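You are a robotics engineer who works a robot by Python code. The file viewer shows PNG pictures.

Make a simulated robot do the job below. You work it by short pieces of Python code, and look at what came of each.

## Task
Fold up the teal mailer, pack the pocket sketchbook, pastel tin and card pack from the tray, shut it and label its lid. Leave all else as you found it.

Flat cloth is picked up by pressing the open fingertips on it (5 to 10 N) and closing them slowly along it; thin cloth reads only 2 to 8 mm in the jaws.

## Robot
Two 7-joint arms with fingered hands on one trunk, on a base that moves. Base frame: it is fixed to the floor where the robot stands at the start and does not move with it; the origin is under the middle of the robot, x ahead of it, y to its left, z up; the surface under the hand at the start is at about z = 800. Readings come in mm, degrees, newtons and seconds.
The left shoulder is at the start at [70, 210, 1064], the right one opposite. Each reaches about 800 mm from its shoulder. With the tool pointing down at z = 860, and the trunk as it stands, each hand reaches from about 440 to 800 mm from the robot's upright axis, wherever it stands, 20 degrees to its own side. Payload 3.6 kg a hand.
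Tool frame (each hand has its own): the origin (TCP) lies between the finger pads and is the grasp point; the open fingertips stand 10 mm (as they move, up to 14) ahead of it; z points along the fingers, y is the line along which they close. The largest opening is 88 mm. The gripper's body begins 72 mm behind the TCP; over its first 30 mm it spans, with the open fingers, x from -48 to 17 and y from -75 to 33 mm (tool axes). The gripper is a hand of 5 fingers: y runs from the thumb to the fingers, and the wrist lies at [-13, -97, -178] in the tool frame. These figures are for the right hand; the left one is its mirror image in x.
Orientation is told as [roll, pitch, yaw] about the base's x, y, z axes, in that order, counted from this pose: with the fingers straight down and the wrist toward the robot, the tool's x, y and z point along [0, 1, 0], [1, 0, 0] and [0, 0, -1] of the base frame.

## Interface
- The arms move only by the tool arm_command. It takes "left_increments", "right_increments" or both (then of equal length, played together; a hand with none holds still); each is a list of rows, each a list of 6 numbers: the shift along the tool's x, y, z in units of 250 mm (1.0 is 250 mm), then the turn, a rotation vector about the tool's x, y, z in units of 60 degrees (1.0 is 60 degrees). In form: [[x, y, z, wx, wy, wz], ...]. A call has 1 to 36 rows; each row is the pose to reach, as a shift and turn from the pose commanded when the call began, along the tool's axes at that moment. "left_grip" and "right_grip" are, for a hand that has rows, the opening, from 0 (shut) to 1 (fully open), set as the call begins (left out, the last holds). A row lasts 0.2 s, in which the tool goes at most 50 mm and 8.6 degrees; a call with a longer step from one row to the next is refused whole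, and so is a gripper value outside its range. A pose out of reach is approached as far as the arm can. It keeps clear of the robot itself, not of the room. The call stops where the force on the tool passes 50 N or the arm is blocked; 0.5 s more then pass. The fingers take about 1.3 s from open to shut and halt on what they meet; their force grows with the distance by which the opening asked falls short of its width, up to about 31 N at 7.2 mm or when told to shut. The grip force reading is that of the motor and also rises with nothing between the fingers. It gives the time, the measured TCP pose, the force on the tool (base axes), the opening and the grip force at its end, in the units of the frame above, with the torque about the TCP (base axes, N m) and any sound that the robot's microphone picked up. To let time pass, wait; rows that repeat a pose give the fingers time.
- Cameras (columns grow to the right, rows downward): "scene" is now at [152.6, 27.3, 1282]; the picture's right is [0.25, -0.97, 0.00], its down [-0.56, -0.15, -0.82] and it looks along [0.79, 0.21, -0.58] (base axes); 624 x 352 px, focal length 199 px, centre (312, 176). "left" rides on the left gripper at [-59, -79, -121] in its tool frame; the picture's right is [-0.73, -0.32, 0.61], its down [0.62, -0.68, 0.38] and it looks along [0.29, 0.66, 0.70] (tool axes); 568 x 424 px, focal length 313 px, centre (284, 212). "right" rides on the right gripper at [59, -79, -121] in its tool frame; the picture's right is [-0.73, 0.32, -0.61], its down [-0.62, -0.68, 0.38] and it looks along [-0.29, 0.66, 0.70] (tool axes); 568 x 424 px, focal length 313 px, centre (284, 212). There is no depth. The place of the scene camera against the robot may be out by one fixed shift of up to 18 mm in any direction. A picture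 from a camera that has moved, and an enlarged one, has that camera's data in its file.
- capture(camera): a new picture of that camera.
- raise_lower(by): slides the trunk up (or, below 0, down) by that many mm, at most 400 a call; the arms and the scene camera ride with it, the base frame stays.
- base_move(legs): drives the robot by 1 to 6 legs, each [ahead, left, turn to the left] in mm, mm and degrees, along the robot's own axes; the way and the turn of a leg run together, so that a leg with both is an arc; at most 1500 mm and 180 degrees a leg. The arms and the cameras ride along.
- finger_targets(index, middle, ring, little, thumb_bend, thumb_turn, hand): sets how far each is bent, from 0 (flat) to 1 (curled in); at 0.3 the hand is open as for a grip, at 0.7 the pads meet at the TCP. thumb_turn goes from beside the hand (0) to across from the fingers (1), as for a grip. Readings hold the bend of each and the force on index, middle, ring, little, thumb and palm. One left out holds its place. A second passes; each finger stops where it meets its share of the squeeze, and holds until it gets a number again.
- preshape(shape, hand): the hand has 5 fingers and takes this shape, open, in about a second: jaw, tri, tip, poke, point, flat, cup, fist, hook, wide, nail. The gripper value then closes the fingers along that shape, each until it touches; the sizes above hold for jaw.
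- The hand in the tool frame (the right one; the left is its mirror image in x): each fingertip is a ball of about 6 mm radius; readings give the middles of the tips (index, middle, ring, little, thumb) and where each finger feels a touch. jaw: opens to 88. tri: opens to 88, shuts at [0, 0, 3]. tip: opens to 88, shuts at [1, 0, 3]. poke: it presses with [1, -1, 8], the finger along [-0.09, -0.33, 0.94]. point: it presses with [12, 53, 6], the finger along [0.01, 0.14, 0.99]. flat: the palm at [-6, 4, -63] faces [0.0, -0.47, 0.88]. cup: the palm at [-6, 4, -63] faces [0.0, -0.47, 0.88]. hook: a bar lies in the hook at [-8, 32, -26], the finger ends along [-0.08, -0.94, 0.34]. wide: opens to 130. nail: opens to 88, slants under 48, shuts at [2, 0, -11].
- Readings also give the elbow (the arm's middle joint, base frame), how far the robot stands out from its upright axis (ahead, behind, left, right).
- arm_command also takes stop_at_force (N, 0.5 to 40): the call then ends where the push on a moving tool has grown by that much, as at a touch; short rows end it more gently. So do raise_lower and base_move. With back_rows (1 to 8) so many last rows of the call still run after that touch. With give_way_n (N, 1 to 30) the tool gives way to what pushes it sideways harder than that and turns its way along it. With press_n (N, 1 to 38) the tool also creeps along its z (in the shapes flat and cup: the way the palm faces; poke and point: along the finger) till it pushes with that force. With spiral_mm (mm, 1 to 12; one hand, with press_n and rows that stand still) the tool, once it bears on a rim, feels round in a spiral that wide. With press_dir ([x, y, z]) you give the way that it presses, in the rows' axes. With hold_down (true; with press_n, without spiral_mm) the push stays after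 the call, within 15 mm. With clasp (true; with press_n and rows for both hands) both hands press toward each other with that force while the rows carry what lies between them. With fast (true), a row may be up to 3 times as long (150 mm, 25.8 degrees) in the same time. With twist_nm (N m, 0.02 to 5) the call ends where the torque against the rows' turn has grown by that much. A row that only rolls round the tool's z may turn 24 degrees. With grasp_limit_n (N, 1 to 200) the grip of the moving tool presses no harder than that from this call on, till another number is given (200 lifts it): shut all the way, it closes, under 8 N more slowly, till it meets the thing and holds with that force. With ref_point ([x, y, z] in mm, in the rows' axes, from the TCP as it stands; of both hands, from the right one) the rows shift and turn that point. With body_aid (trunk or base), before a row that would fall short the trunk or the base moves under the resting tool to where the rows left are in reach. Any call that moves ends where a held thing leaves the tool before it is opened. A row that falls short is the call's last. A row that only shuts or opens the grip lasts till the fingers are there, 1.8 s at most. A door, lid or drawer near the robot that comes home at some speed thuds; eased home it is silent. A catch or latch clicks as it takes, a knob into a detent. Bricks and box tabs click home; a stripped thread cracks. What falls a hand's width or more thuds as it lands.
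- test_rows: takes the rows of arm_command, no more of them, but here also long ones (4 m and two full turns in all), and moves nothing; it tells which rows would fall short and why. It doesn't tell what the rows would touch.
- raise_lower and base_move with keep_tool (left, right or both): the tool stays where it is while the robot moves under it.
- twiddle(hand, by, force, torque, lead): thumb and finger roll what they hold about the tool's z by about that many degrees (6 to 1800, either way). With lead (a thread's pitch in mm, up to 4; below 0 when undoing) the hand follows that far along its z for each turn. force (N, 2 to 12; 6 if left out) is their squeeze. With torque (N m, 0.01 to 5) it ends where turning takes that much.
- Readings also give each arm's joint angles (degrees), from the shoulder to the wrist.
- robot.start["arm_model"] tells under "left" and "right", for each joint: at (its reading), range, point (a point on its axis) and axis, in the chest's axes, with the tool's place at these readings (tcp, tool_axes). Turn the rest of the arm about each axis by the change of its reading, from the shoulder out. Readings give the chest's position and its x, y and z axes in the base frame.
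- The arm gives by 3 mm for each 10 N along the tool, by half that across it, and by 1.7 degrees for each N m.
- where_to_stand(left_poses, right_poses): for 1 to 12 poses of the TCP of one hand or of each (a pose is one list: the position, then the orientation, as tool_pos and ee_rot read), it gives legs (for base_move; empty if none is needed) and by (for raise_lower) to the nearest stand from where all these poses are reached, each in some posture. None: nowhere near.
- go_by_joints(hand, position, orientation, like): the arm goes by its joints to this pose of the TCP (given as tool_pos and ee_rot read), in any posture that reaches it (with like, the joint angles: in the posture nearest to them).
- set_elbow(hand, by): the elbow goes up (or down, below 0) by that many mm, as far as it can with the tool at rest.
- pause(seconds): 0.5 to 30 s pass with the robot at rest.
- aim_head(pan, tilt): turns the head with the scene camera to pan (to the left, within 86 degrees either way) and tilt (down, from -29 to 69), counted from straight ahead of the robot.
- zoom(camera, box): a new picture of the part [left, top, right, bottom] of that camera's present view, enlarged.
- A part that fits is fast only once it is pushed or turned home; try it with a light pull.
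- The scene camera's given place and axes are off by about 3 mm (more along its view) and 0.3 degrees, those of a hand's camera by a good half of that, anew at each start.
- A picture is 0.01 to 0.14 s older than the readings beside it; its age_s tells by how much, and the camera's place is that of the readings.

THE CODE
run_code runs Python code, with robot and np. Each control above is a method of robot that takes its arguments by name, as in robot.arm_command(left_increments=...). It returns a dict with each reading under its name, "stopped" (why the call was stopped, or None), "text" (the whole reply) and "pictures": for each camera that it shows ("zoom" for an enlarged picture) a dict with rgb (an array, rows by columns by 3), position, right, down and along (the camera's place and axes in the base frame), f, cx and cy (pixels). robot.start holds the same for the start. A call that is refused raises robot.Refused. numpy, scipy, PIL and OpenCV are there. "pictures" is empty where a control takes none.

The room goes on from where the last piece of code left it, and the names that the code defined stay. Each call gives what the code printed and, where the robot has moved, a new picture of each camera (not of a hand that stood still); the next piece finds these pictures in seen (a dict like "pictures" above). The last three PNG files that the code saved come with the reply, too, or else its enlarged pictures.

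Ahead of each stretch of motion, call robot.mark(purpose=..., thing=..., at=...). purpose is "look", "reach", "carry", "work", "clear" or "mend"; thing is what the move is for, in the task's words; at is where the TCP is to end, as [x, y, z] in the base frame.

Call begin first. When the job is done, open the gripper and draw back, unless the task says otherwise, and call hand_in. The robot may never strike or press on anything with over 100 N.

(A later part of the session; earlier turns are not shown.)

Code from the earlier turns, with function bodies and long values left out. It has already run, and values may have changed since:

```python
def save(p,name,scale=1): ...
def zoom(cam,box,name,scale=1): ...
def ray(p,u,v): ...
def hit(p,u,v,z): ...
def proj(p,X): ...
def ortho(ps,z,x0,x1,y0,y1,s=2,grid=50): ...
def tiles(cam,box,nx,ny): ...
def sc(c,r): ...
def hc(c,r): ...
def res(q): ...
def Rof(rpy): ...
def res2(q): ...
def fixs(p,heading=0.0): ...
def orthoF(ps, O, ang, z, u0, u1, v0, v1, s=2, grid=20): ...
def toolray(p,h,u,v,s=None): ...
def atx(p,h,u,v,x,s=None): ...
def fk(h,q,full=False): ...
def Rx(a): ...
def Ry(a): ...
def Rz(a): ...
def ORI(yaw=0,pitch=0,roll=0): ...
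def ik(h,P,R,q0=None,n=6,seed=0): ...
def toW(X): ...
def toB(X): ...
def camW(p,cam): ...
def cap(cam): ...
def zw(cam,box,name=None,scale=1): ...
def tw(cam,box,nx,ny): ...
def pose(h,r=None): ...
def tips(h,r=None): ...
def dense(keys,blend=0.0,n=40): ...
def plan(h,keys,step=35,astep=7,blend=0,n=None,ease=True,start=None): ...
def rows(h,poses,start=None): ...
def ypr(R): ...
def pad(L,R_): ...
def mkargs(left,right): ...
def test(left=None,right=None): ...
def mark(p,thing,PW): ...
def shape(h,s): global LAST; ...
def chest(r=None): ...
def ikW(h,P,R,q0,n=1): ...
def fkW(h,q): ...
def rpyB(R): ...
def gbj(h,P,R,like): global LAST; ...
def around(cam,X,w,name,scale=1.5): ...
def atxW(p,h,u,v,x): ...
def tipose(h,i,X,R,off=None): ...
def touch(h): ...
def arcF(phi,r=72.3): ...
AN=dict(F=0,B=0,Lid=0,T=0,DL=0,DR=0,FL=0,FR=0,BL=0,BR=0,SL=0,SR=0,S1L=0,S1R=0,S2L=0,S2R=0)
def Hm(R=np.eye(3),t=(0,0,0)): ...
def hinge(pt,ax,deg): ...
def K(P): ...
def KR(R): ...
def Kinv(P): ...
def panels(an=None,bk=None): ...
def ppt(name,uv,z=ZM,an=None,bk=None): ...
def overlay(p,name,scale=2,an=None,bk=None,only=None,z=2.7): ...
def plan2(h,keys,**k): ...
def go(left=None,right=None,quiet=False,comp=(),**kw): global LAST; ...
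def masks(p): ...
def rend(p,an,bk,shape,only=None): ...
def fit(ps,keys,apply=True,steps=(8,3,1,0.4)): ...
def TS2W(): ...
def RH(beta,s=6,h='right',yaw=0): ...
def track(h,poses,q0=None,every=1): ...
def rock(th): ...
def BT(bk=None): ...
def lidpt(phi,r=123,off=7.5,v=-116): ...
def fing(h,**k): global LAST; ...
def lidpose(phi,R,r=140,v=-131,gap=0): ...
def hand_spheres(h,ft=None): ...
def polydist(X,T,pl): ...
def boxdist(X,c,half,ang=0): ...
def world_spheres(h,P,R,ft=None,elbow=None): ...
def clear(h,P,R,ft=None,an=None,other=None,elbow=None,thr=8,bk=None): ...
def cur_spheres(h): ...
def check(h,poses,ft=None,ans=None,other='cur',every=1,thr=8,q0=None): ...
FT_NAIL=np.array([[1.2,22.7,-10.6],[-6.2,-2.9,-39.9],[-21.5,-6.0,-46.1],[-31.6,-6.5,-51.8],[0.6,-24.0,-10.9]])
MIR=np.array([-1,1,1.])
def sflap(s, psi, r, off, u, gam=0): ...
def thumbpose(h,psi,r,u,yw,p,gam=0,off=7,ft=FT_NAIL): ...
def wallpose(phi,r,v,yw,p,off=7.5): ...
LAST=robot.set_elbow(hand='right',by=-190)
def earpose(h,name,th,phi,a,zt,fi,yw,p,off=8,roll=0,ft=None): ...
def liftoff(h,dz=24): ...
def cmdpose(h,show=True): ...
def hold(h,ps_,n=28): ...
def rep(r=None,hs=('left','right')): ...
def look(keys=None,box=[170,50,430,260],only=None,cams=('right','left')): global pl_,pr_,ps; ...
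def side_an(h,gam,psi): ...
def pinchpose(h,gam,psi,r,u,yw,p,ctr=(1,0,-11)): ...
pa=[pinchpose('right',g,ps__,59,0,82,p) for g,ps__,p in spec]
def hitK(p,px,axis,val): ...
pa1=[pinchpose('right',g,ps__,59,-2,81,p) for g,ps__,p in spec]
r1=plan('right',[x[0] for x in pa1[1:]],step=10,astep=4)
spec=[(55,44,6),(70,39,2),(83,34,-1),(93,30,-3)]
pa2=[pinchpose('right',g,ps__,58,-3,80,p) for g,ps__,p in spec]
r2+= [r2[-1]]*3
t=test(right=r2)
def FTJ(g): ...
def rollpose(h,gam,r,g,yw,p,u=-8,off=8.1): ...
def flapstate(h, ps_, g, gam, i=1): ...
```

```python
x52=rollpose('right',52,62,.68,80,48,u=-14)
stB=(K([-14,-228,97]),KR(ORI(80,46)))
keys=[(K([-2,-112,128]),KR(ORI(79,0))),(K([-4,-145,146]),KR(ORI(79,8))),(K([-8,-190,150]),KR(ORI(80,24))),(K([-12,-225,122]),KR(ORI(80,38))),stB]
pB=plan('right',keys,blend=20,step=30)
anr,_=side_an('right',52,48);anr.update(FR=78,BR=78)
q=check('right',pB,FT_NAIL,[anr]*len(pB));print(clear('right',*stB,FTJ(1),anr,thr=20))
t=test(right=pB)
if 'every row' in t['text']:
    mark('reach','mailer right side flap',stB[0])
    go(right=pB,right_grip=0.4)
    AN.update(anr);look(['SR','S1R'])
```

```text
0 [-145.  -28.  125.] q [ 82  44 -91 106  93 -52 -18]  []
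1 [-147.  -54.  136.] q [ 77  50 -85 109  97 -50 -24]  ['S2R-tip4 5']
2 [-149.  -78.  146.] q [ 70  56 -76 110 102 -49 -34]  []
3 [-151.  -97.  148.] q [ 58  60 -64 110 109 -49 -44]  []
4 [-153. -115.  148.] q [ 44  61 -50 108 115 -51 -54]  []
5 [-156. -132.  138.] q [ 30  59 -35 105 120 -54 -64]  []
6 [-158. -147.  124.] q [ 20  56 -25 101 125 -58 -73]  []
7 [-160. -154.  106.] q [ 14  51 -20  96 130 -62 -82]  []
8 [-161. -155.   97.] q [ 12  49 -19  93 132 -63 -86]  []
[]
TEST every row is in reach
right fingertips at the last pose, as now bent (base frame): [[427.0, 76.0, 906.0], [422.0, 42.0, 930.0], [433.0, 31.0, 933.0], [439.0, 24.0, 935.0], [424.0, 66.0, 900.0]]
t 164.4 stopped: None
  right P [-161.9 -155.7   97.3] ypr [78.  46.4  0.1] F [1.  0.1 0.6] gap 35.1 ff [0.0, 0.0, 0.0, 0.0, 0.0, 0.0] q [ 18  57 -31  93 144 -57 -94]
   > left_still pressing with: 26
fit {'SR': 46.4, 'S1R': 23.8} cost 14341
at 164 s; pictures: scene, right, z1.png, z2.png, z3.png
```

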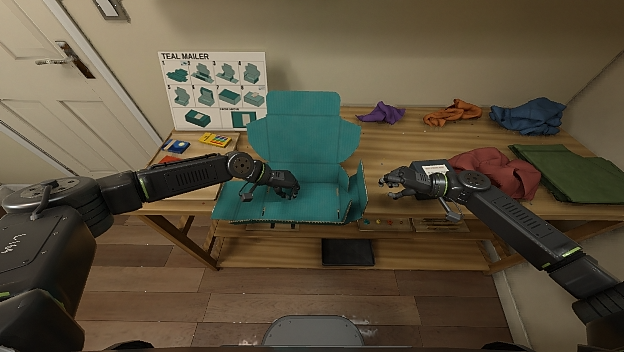

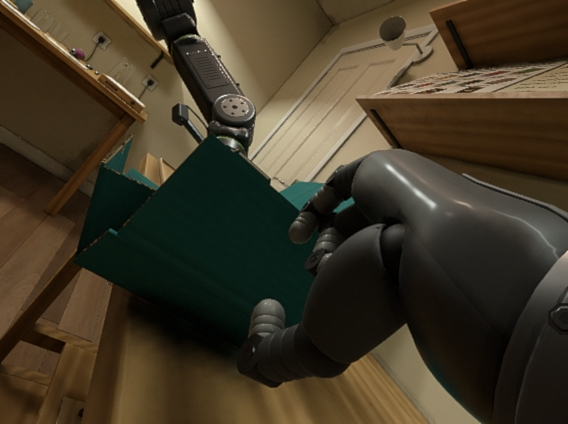

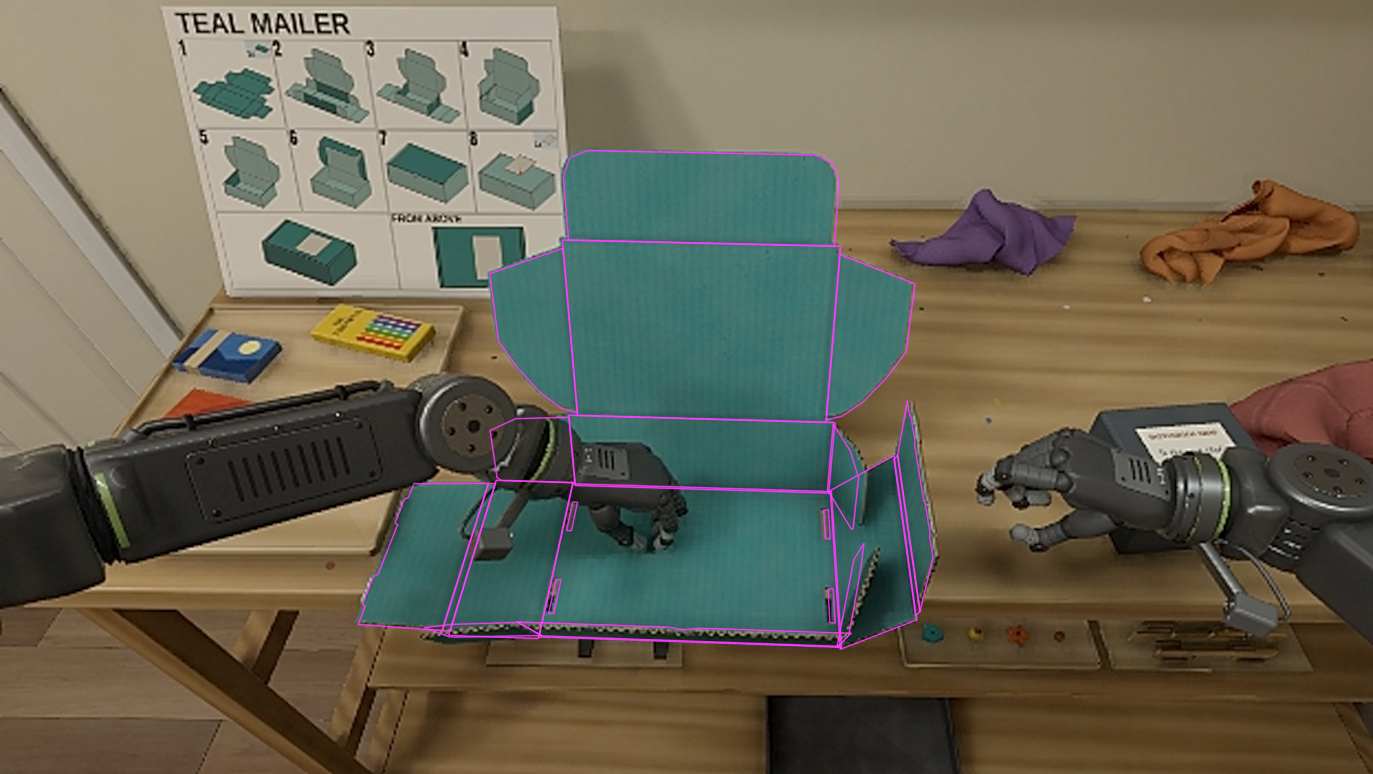

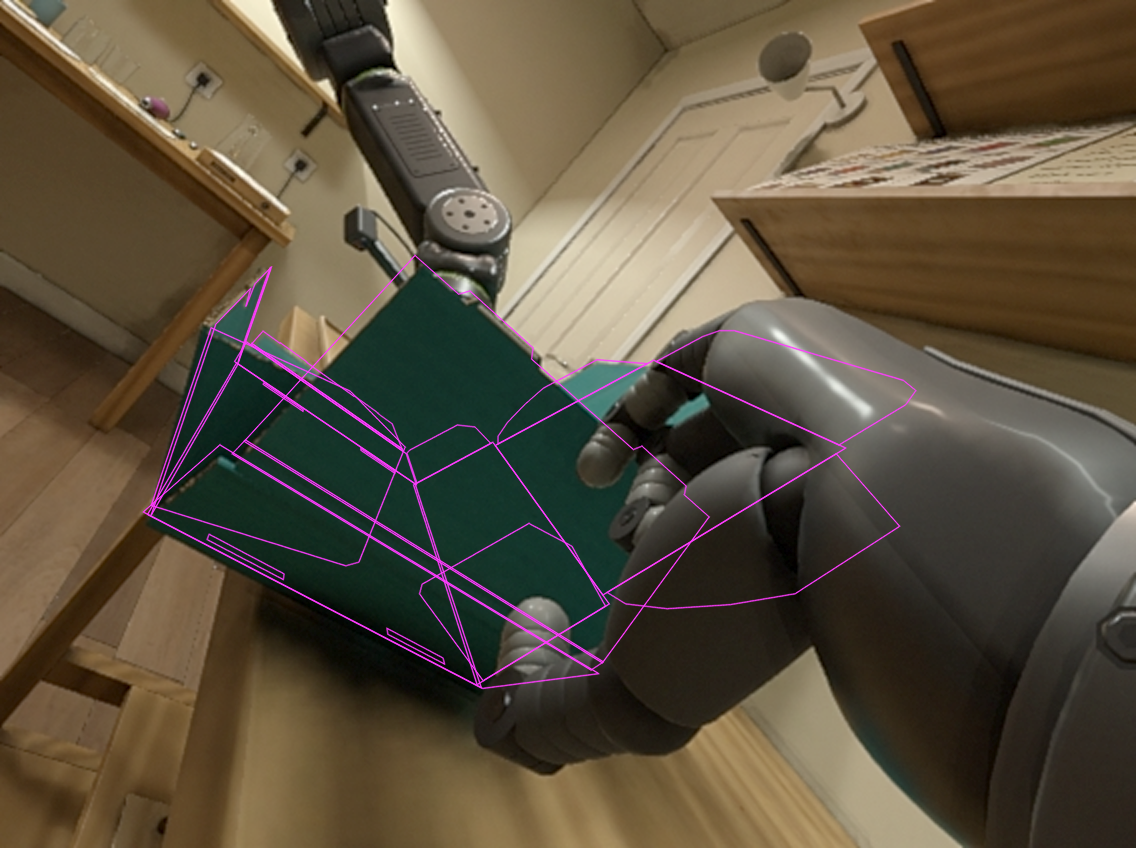

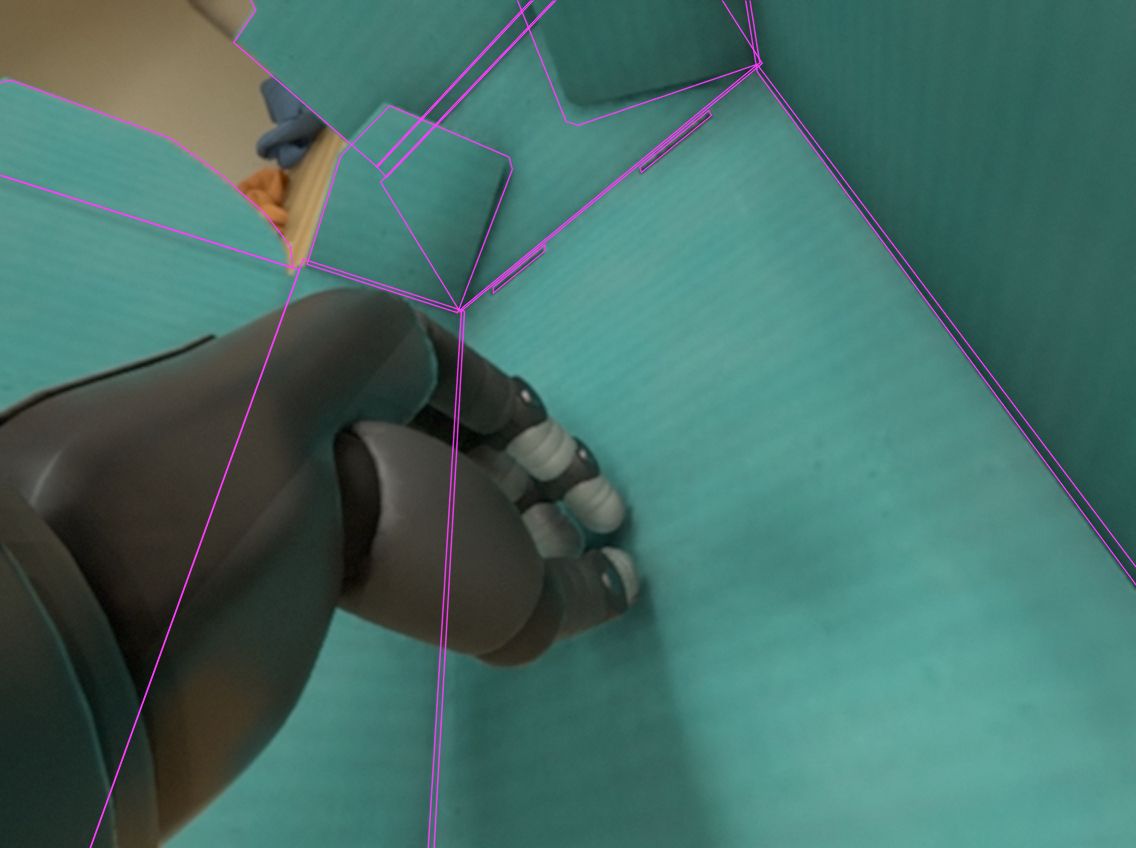

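```python
mark('work','mailer right side flap',rollpose('right',87,48,.62,82,27,u=-14)[0])
shape('right','jaw')
keys=[(K([-12,-190,86]),KR(ORI(80,47)))]+[rollpose('right',gam,r,.66,yw,p,u=-14) for gam,r,yw,p in [(67,63,80,48),(83,64,80,48),(86,56,81,37),(87,49,82,29)]]
p1=plan('right',keys,blend=10,step=14,astep=4)
print(len(p1),flapstate('right',keys[-1],.66,87)[:4])
t=test(right=p1)
if 'every row' in t['text']:
    go(right=p1,right_grip=0.66)
    print(LAST['right_fingertips'],LAST['right_touch'])
    AN.update(SR=87,S1R=50,S2R=50,FR=90,BR=90);look(['F','B'])
```

```text
14 (array([  4., -73.,  83.]), np.float64(97.5), np.float64(184.5), 48)
TEST every row is in reach
right fingertips at the last pose, as now bent (base frame): [[483.0, 238.0, 892.0], [495.0, 231.0, 890.0], [507.0, 221.0, 890.0], [515.0, 208.0, 901.0], [453.0, 158.0, 845.0]]
t 168.7 stopped: None
  right P [-156.1  -32.7   74.7] ypr [81.  29.9 -0.6] F [-0.5 -5.2 11.9] gap 58.7 ff [2.2, 9.8, 0.0, 0.0, 0.0, 0.1] q [ 39  49 -57 102 114 -41 -64]
   > left_still pressing with: 26
[[4.5, 35.5, 3.7], [-9.2, 35.7, 1.9], [-22.8, 35.6, -0.1], [-36.3, 36.8, -10.4], [0.7, -35.6, 2.0]] [[7.4, 37.5, 9.4], [-5.6, 35.9, 8.9], None, None, None]
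fit {'F': 76.9, 'B': 73.1} cost 23324
at 169 s; pictures: scene, right, z1.png, z2.png, z3.png
```

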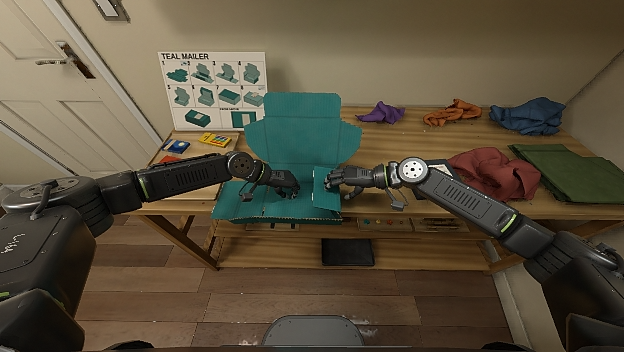

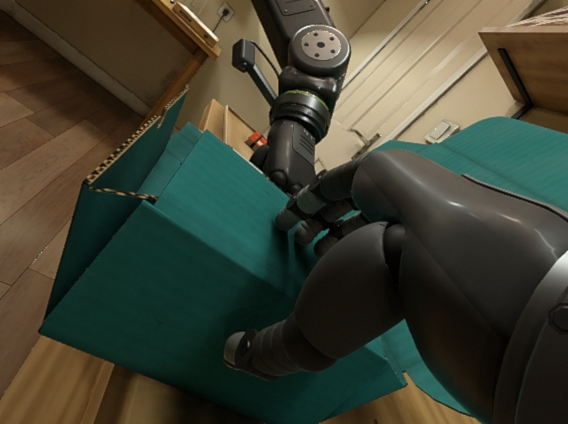

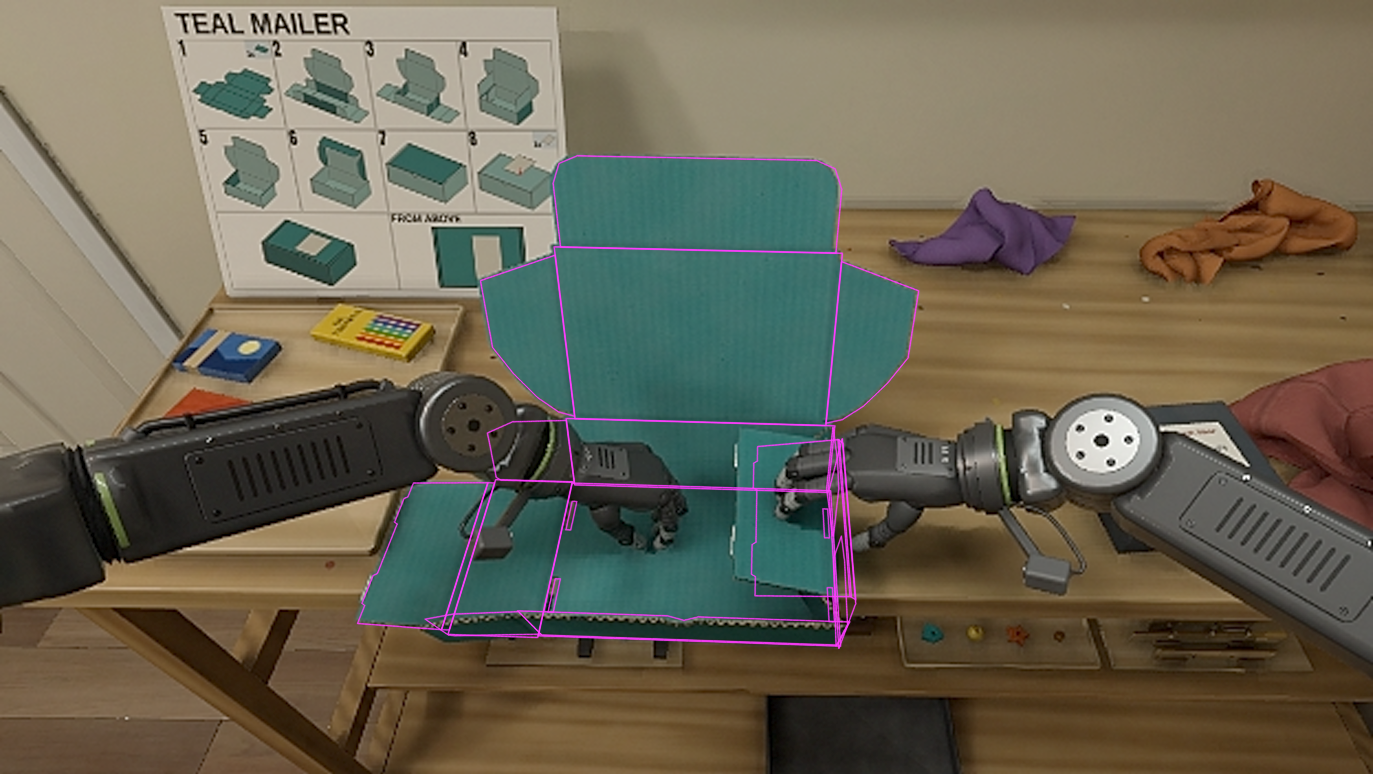

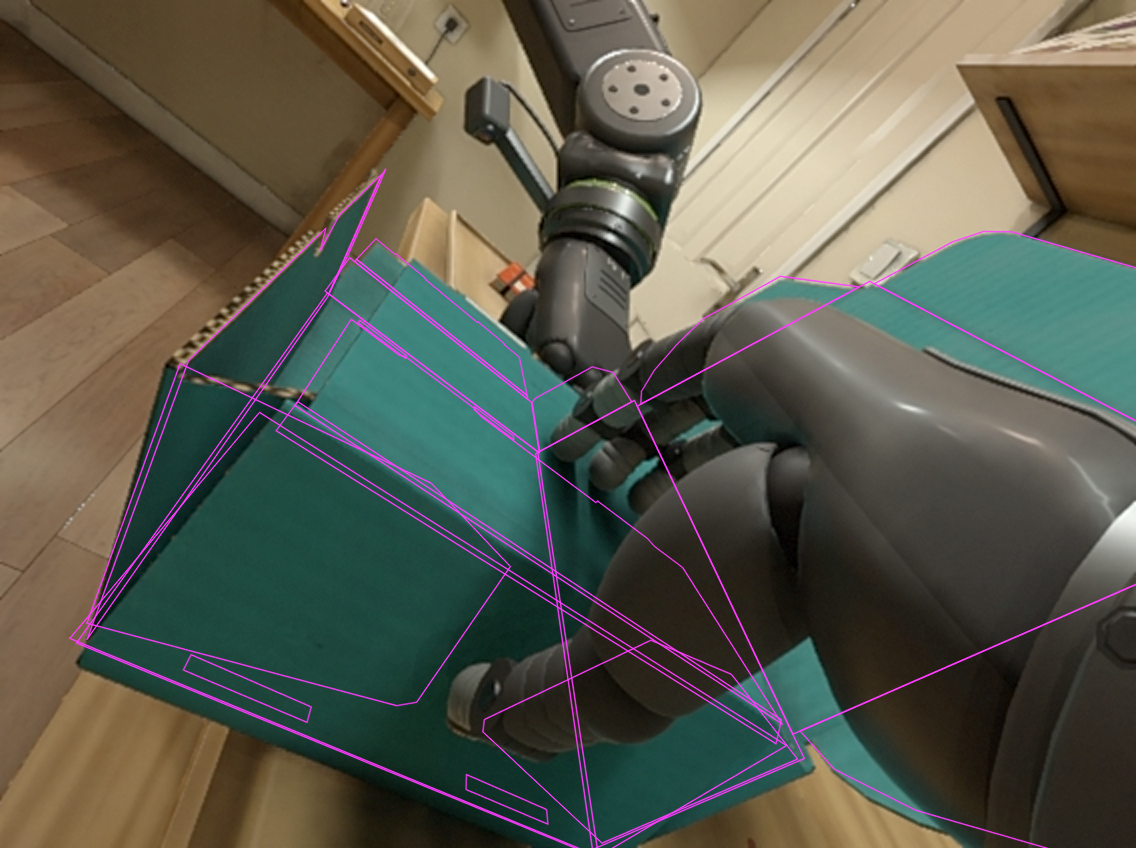

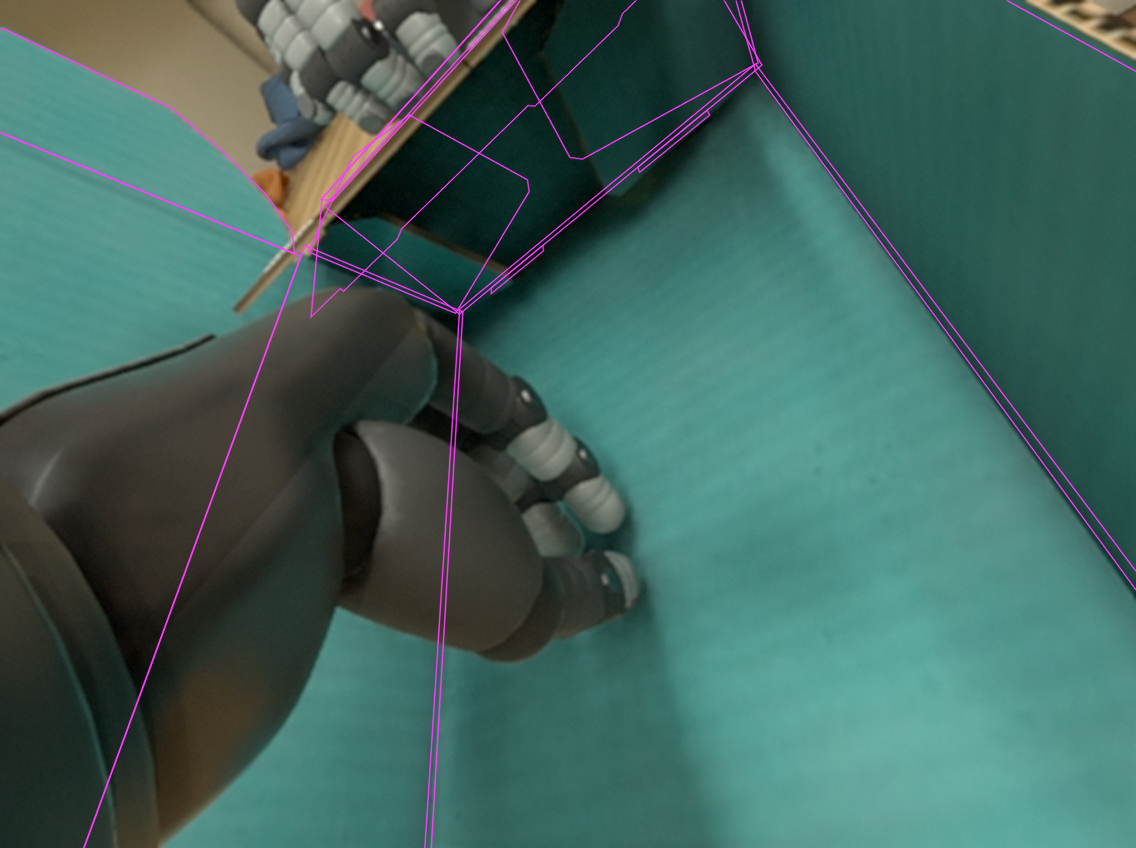

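```python
AN.update(SR=95,S1R=40,S2R=40,FR=105,BR=122,F=77,B=73)
print(LAST['left_fingertips'],LAST['left_bend'],LAST['right_bend'])
def FTG(gap,h='left'):
    y=gap/2+6.2;z=3.5-max(0,gap-50)*0.06
    return np.array([[4.5,y,z+0.8],[-9.2,y,z],[-22.8,y,z-2.5],[-36.3,y+1,z-14],[0.7,-y,z-1]],float)*(MIR if h=='left' else 1)
an86=dict(AN,B=86);an73=dict(AN)
for yw in (-25,-10):
  for p in (22,30):
    for gap in (70,):
      for ut in (10,20):
        R=KR(ORI(yw,p));ft=FTG(gap);P=K([ut,178,2.7+6.8])-R@ft[4]
        print(yw,p,gap,ut,Kinv(P+ft@R.T).round(0)[:3].tolist())
        q=check('left',[(P,R)],ft,[an86],thr=10);print('      ',clear('left',P,R,FTG(gap+30),an73,thr=4))
```

```text
[[-5.1, 9.2, 3.0], [9.1, 7.9, 3.2], [22.8, 9.7, 0.2], [36.2, 11.0, -9.3], [-0.1, -9.7, 2.7]] [0.68, 0.68, 0.68, 0.67, 0.67, 1.0] [0.43, 0.43, 0.43, 0.44, 0.44, 0.99]
-25 22 70 10 [[78.0, 142.0, 39.0], [84.0, 155.0, 39.0], [89.0, 167.0, 42.0]]
0 [-92. 234.  26.] q [ 31  59 -57 108  24 -26  40]  ['BL-f1 -6', 'BL-f3 -6', 'BL-f2 -5', 'SL-tip4 0', 'SL-th 10', 'table-tip4 3']
       ['BL-tip0 -5', 'BL-tip1 -4', 'BL-f2 -4', 'SL-tip4 -4', 'table-tip4 -1']
-25 22 70 20 [[88.0, 142.0, 39.0], [94.0, 155.0, 39.0], [99.0, 167.0, 42.0]]
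0 [-82. 234.  26.] q [ 38  59 -64 106  22 -24  45]  ['BL-f0 -6', 'BL-f1 -4', 'BL-f2 -1', 'SL-tip4 0', 'SL-th 10', 'table-tip4 3']
       ['BL-f1 -5', 'BL-f0 -5', 'BL-f2 -4', 'SL-tip4 -4', 'table-tip4 -1']
-25 30 70 10 [[74.0, 144.0, 49.0], [79.0, 157.0, 50.0], [84.0, 169.0, 52.0]]
0 [-94. 235.  31.] q [  67   63 -107  109  144   25  -66]  ['BL-tip2 -6', 'BL-tip3 -5', 'BL-tip1 -4', 'SL-tip4 -0', 'SL-th 9', 'table-tip4 3']
       ['BL-tip2 -5', 'BL-tip1 -1', 'BL-tip3 3', 'SL-tip4 -6', 'table-tip4 -3']
-25 30 70 20 [[84.0, 144.0, 49.0], [89.0, 157.0, 50.0], [94.0, 169.0, 52.0]]
0 [-84. 235.  31.] q [  69   62 -108  107  144   24  -65]  ['BL-tip0 -6', 'BL-f1 -6', 'BL-f0 -3', 'SL-tip4 -0', 'SL-th 9', 'table-tip4 3']
       ['BL-tip0 -6', 'BL-f2 -4', 'BL-tip1 -4', 'SL-tip4 -6', 'table-tip4 -3']
-10 22 70 10 [[85.0, 161.0, 39.0], [87.0, 174.0, 39.0], [89.0, 188.0, 42.0]]
0 [-89. 243.  26.] q [ 26  55 -53 112   6 -41  60]  ['BL-f0 -6', 'BL-f1 -6', 'BL-f2 -6', 'SL-tip4 0', 'SL-th 10', 'table-tip4 3']
       ['BL-f2 -5', 'BL-f1 -4', 'BL-f0 -2', 'SL-tip4 -4', 'table-tip4 -1']
-10 22 70 20 [[95.0, 161.0, 39.0], [97.0, 174.0, 39.0], [99.0, 188.0, 42.0]]
0 [-79. 243.  26.] q [ 26  53 -51 110   8 -41  56]  ['BL-f0 -6', 'BL-f1 -1', 'BL-f2 0', 'SL-tip4 0', 'SL-th 10', 'table-tip4 3']
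       ['BL-f0 -4', 'BL-f1 -3', 'BL-f2 -1', 'SL-tip4 -4', 'table-tip4 -1']
-10 30 70 10 [[81.0, 162.0, 49.0], [82.0, 175.0, 50.0], [84.0, 189.0, 52.0]]
0 [-92. 244.  31.] q [ 57  62 -96 113 158  43 -78]  ['FL-cam 9', 'BL-tip1 -6', 'BL-tip2 -6', 'BL-tip0 -5', 'SL-tip4 -0', 'SL-th 9', 'table-tip4 3']
       ['BL-tip1 -5', 'BL-tip0 -3', 'BL-tip2 -3', 'SL-tip4 -6', 'table-tip4 -3']
-10 30 70 20 [[91.0, 162.0, 49.0], [92.0, 175.0, 50.0], [94.0, 189.0, 52.0]]
0 [-82. 244.  31.] q [ 59  60 -97 111 159  42 -77]  ['F-cam 10', 'FL-cam 8', 'BL-f0 -6', 'BL-f1 -3', 'BL-f2 -1', 'SL-tip4 -0', 'SL-th 9', 'table-tip4 3']
       ['BL-f1 -3', 'BL-f0 -2', 'BL-tip0 -1', 'SL-tip4 -6', 'table-tip4 -3']
at 169 s; pictures: none, as the robot has not moved
```

```python
RL=KR(ORI(-18,27));ft96=FTG(96);PL=K([24,175,2.7+6.8])-RL@ft96[4]
print(Kinv(PL+ft96@RL.T).round(0).tolist(),clear('left',PL,RL,ft96,an73,thr=10))
lo,st=liftoff('left',22)
mid=(K([25,115,75]),KR(ORI(-50,17)))
l1=lo+plan('left',[mid],start=st)
l2=plan('left',[(PL+[-4,0,42],RL),(PL+[0,0,14],RL)],start=mid,blend=15)
q=check('left',l1,None);q=check('left',l2,ft96,q0=q)
t=test(left=l1+l2)
```

```text
[[115.0, 141.0, 57.0], [119.0, 154.0, 58.0], [122.0, 168.0, 60.0], [123.0, 182.0, 71.0], [24.0, 175.0, 9.0]] ['BL-f0 -2', 'BL-f1 4', 'BL-f2 4', 'SL-tip4 0', 'table-tip4 3']
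0 [-129.  112.   24.] q [ 55  43 -74  94  94 -46 -44]  []
1 [-129.  112.   34.] q [ 57  43 -75  95  94 -47 -43]  []
2 [-127.  120.   42.] q [ 56  45 -73  97  93 -45 -40]  []
3 [-124.  135.   49.] q [ 53  48 -69 100  90 -43 -35]  []
4 [-121.  150.   57.] q [ 49  51 -66 103  86 -41 -30]  []
5 [-117.  165.   64.] q [ 46  54 -62 105  83 -38 -24]  []
6 [-114.  180.   72.] q [ 43  57 -59 107  78 -36 -18]  []
7 [-113.  187.   75.] q [ 42  58 -58 108  76 -35 -15]  []
0 [-108.  191.   75.] q [ 40  58 -57 109  71 -33  -9]  []
1 [-100.  200.   75.] q [ 38  58 -54 110  61 -31   2]  ['DL-tip3 7']
2 [-92. 208.  75.] q [ 35  58 -52 111  49 -30  15]  ['DL-tip3 1', 'DL-tip2 2']
3 [-85. 216.  76.] q [ 32  58 -50 112  36 -31  27]  ['Lid-tip0 7', 'DL-tip2 -5', 'DL-tip3 -4', 'DL-tip1 0']
4 [-77. 225.  76.] q [ 30  57 -49 112  25 -32  39]  ['DL-tip1 -6', 'DL-tip0 -3', 'DL-tip2 -2']
5 [-68. 231.  62.] q [ 26  54 -46 111  16 -33  45]  ['DL-f0 -5', 'DL-f1 1', 'DL-tip0 1']
6 [-66. 231.  48.] q [ 24  52 -44 108  15 -32  43]  ['DL-f0 3', 'DL-f1 7', 'BL-f0 7']
TEST every row is in reach
left fingertips at the last pose, as now bent (base frame): [[625.0, 419.0, 836.0], [632.0, 431.0, 835.0], [640.0, 443.0, 838.0], [645.0, 455.0, 848.0], [613.0, 433.0, 828.0]]
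at 169 s; pictures: scene
```

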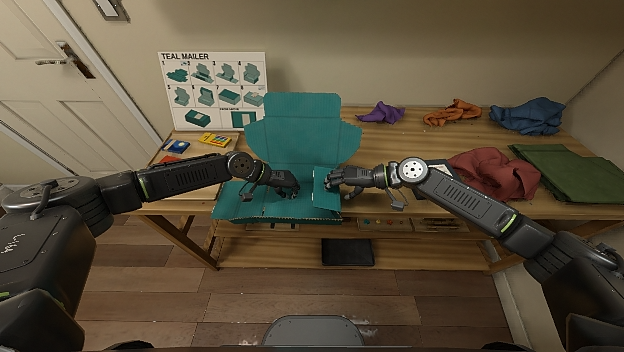

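```python
RL=KR(ORI(-10,27));ft96=FTG(96);PL=K([24,178,2.7+6.8])-RL@ft96[4]
print(Kinv(PL+ft96@RL.T).round(0).tolist(),clear('left',PL,RL,ft96,an73,thr=10))
mid=(K([8,120,58]),KR(ORI(-48,16)))
l1=lo+plan('left',[mid],start=st)
l2=plan('left',[(PL+[-40,4,24],KR(ORI(-18,25))),(PL+[0,2,24],RL),(PL+[0,0,10],RL)],start=mid,blend=12)
q=check('left',l1,None);q=check('left',l2,ft96,q0=q)
t=test(left=l1+l2)
```

```text
[[119.0, 157.0, 57.0], [121.0, 171.0, 58.0], [123.0, 184.0, 60.0], [121.0, 199.0, 71.0], [24.0, 178.0, 9.0]] ['BL-f0 -0', 'BL-f1 6', 'SL-tip4 0', 'table-tip4 3']
0 [-129.  112.   24.] q [ 55  43 -74  94  94 -46 -44]  []
1 [-129.  112.   34.] q [ 57  43 -75  95  94 -47 -43]  []
2 [-129.  121.   40.] q [ 55  46 -73  97  92 -45 -39]  []
3 [-129.  137.   44.] q [ 51  49 -69 101  88 -43 -34]  []
4 [-129.  153.   48.] q [ 48  52 -65 104  83 -40 -27]  []
5 [-129.  169.   52.] q [ 44  55 -62 107  78 -37 -21]  []
6 [-129.  185.   56.] q [ 40  58 -58 110  73 -34 -13]  []
7 [-130.  192.   58.] q [ 38  59 -57 111  70 -33  -9]  []
0 [-127.  199.   58.] q [ 36  60 -55 112  64 -32  -2]  []
1 [-121.  210.   58.] q [ 31  61 -52 114  52 -30  11]  []
2 [-115.  222.   58.] q [ 27  61 -50 115  38 -30  25]  []
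3 [-110.  234.   58.] q [ 24  61 -48 116  25 -31  38]  []
4 [-101.  244.   58.] q [ 22  60 -45 116  14 -34  49]  []
5 [-70. 243.  57.] q [ 23  53 -44 112   7 -39  53]  []
6 [-64. 241.  44.] q [ 21  49 -42 110   5 -39  52]  ['BL-f0 7']
TEST every row is in reach
left fingertips at the last pose, as now bent (base frame): [[630.0, 429.0, 831.0], [636.0, 442.0, 831.0], [642.0, 454.0, 834.0], [645.0, 467.0, 844.0], [617.0, 441.0, 824.0]]
at 169 s; pictures: scene
```

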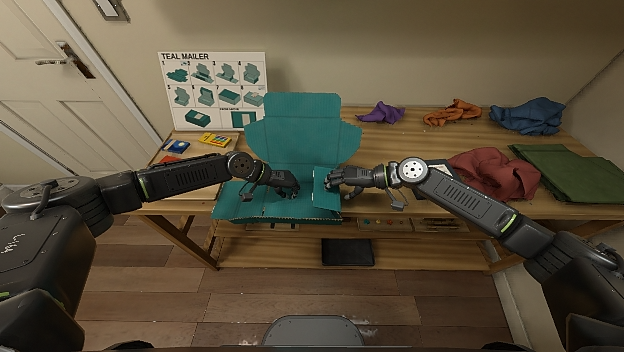

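```python
mark('mend','mailer back wall',PL)
go(left=l1,comp=['left'],quiet=True)
go(left=l2,left_grip=96/130)
rep(hs=['right'])
print(LAST['left_fingertips'],LAST['left_bend'],Kinv(tips('left')).round(0).tolist())
look(['u','v','a','B'])
```

```text
cmd offset left [ -0.3   0.7 -12.6]
t 173.5 stopped: None
  left P [-61.9 241.1  41.8] ypr [-11.4  26.8  -0.1] F [ 0.6 -0.2 -0.2] gap 97.3 ff [0.1, 0.1, 0.0, 0.1, 0.0, 0.1] q [ 31  54 -56 110   0 -39  65]
t 173.5 stopped: None
  right P [-152.8  -32.    74.2] ypr [80.9 30.  -0.4] F [-0.7 -2.7 13.9] gap 56.9 ff [0.1, 14.4, 0.0, 0.0, 0.0, 0.0] q [ 39  49 -57 102 114 -41 -64]
[[-5.0, 53.2, 0.0], [10.1, 54.0, 2.7], [23.2, 54.1, -2.5], [35.8, 52.4, -19.3], [0.2, -54.0, -0.7]] [0.29, 0.27, 0.27, 0.26, 0.17, 0.97] [[120.0, 157.0, 66.0], [125.0, 172.0, 64.0], [125.0, 185.0, 68.0], [118.0, 199.0, 83.0], [27.0, 179.0, 18.0]]
fit {'u': -140.1, 'v': 73.9, 'a': -1.1, 'B': 73.9} cost 20547
at 173 s; pictures: scene, left, z1.png, z2.png, z3.png
```

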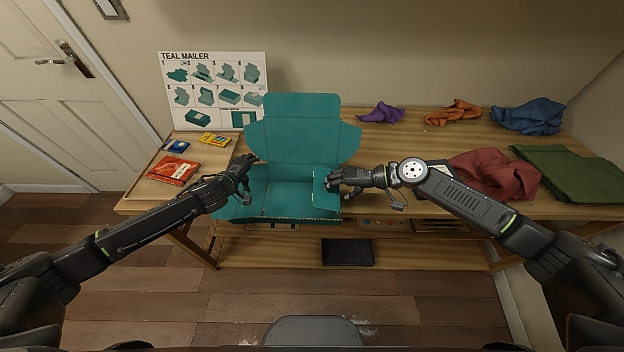

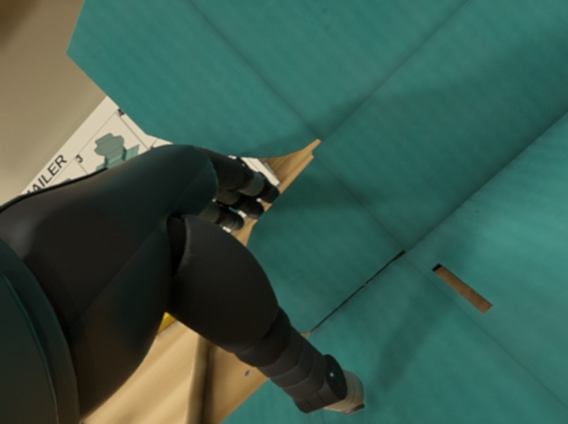

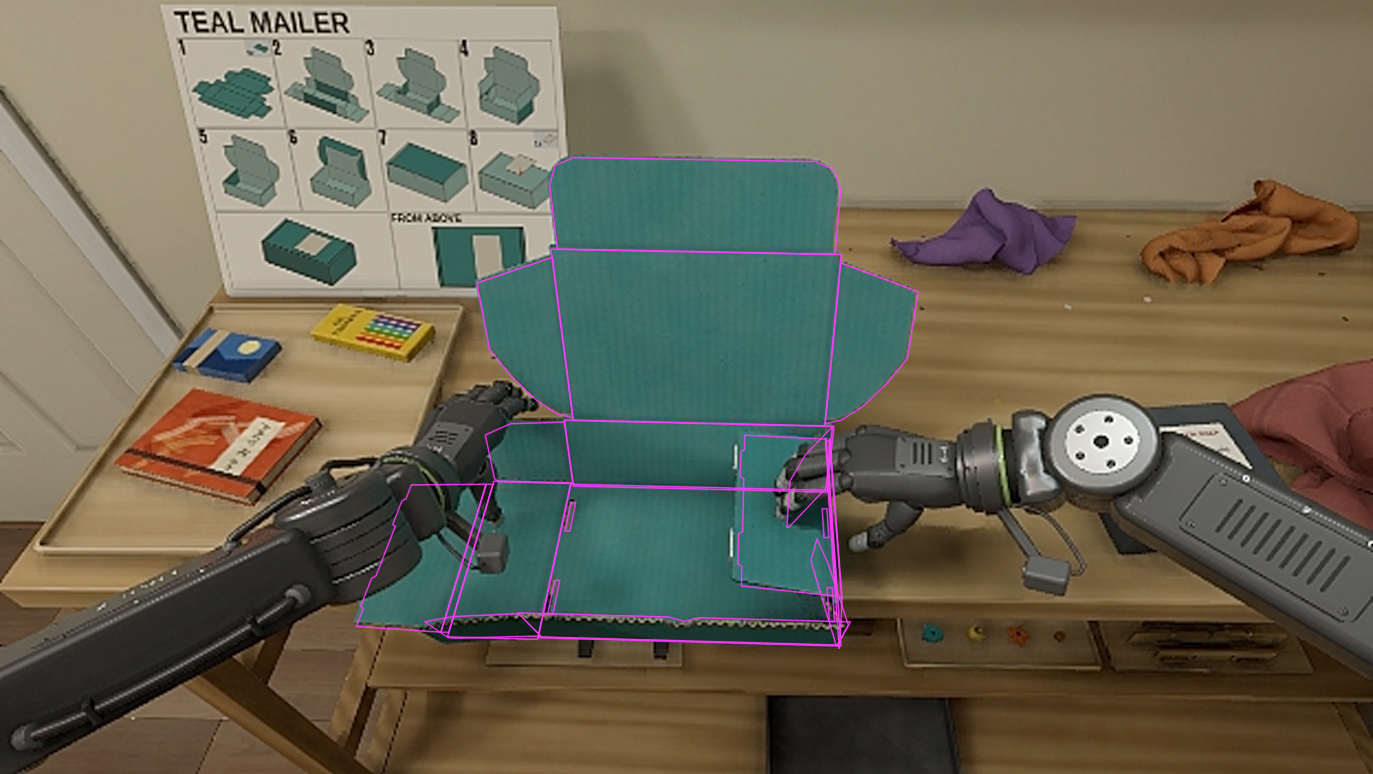

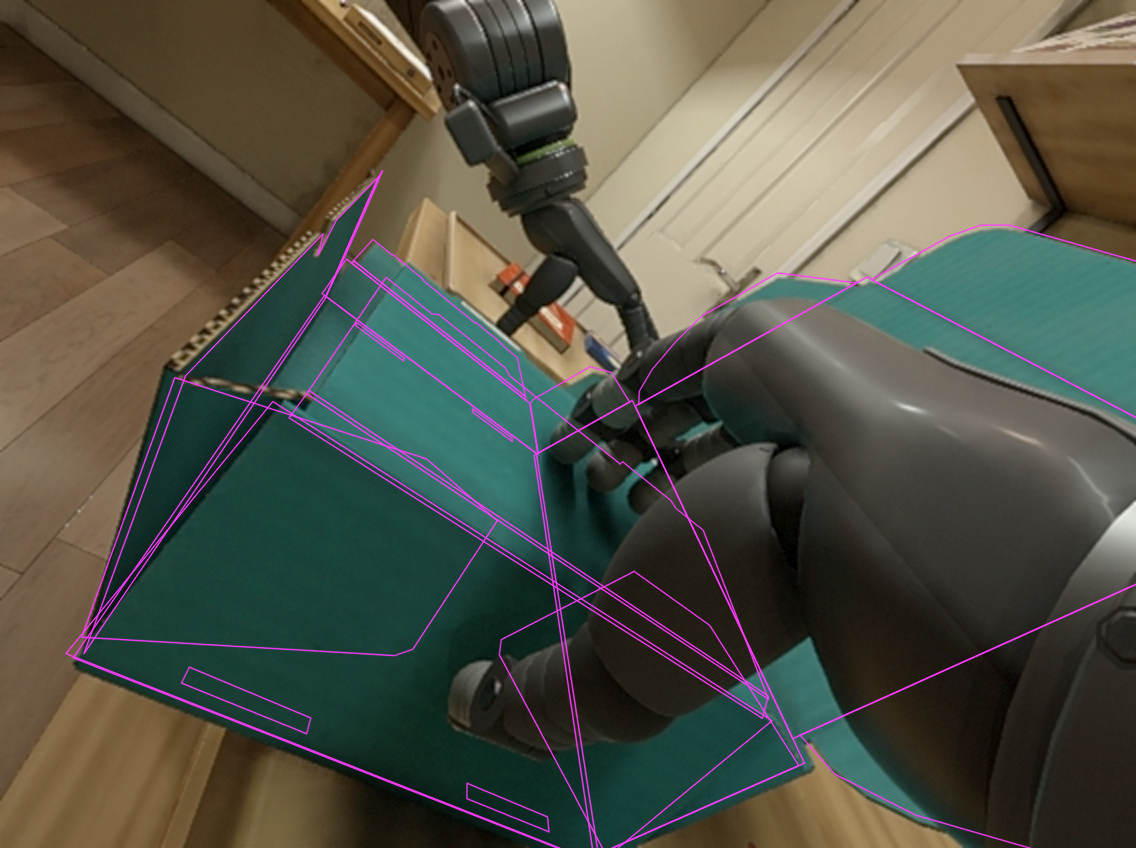

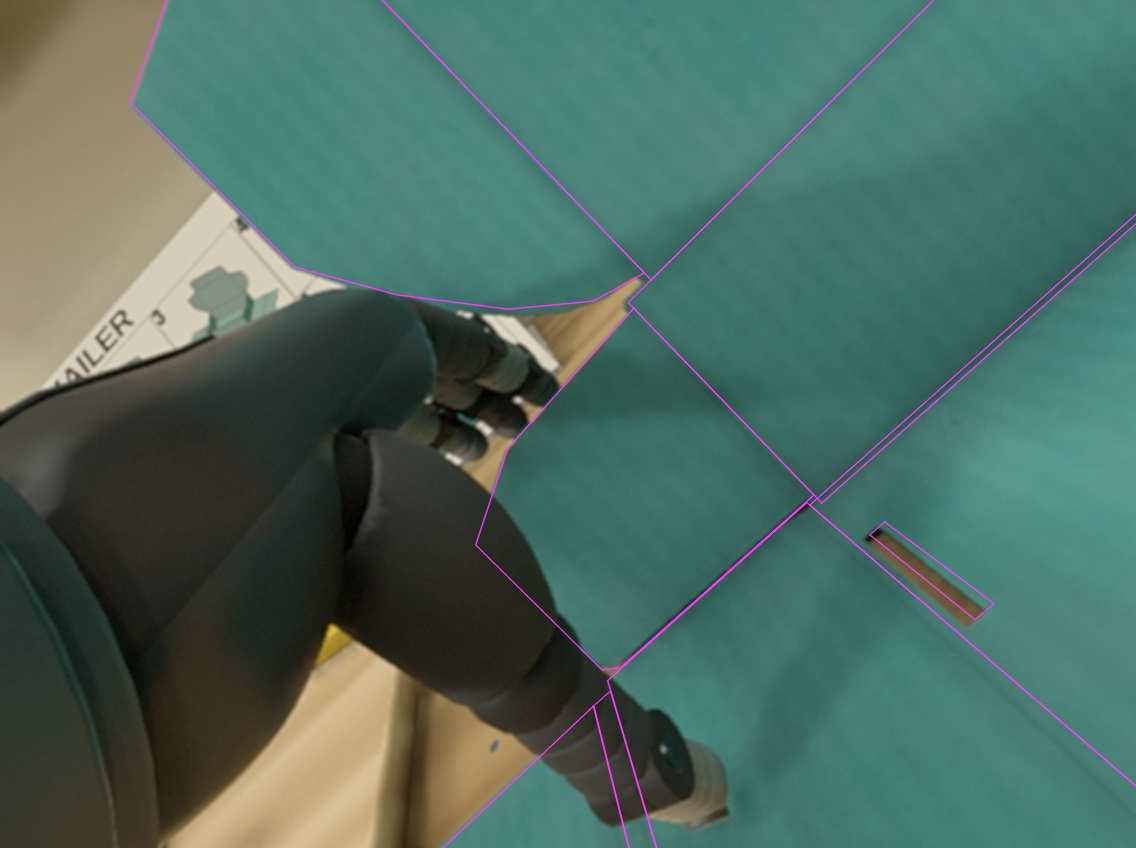

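```python
P,R=pose('left');Pl=P+KR(np.eye(3))@np.array([-9,0,-8.5])
mark('mend','mailer back wall',Pl)
go(left=[(P+(Pl-P)*0.6,R)]+[(Pl,R)]*4,press_n=14,press_dir=[float(x) for x in R.T@np.array([0,0,-1.])],hold_down=True)
print(Kinv(tips('left')).round(0).tolist())
xb=rollpose('right',81,62,.66,80,45,u=-14)
Pr,Rr=pose('right')
pb=plan('right',[(Pr+[0,-3,8],Rr),xb],step=10,astep=4,blend=5)
mark('mend','mailer right side flap',xb[0])
go(right=pb,comp=['right'])
AN.update(SR=81,S1R=31,S2R=31,FR=88,BR=88);look(['B','F'])
```

```text
t 175.1 stopped: None
  left P [-69.  239.7  34. ] ypr [-11.5  26.7   0. ] F [ 7.5  0.7 16.5] gap 93.4 ff [6.3, 0.0, 0.0, 0.0, 10.4, 0.1] q [ 29  54 -55 110  -2 -39  66]
   > left_still pressing with: 14
[[116.0, 153.0, 60.0], [119.0, 168.0, 56.0], [119.0, 181.0, 61.0], [112.0, 195.0, 75.0], [24.0, 176.0, 10.0]]
cmd offset right [-0.   2.4 -4. ]
t 178.0 stopped: None
  right P [-153.5  -44.7   90.3] ypr [79.  43.8  0.5] F [ 0.6 -0.2  0.1] gap 56.8 ff [0.1, 0.5, 0.0, 0.0, 0.0, 0.0] q [ 28  48 -45 100 131 -43 -83]
   > left_still pressing with: 14
fit {'B': 79.3, 'F': 75.2} cost 20273
at 178 s; pictures: scene, right, left, z1.png, z2.png, z3.png
```

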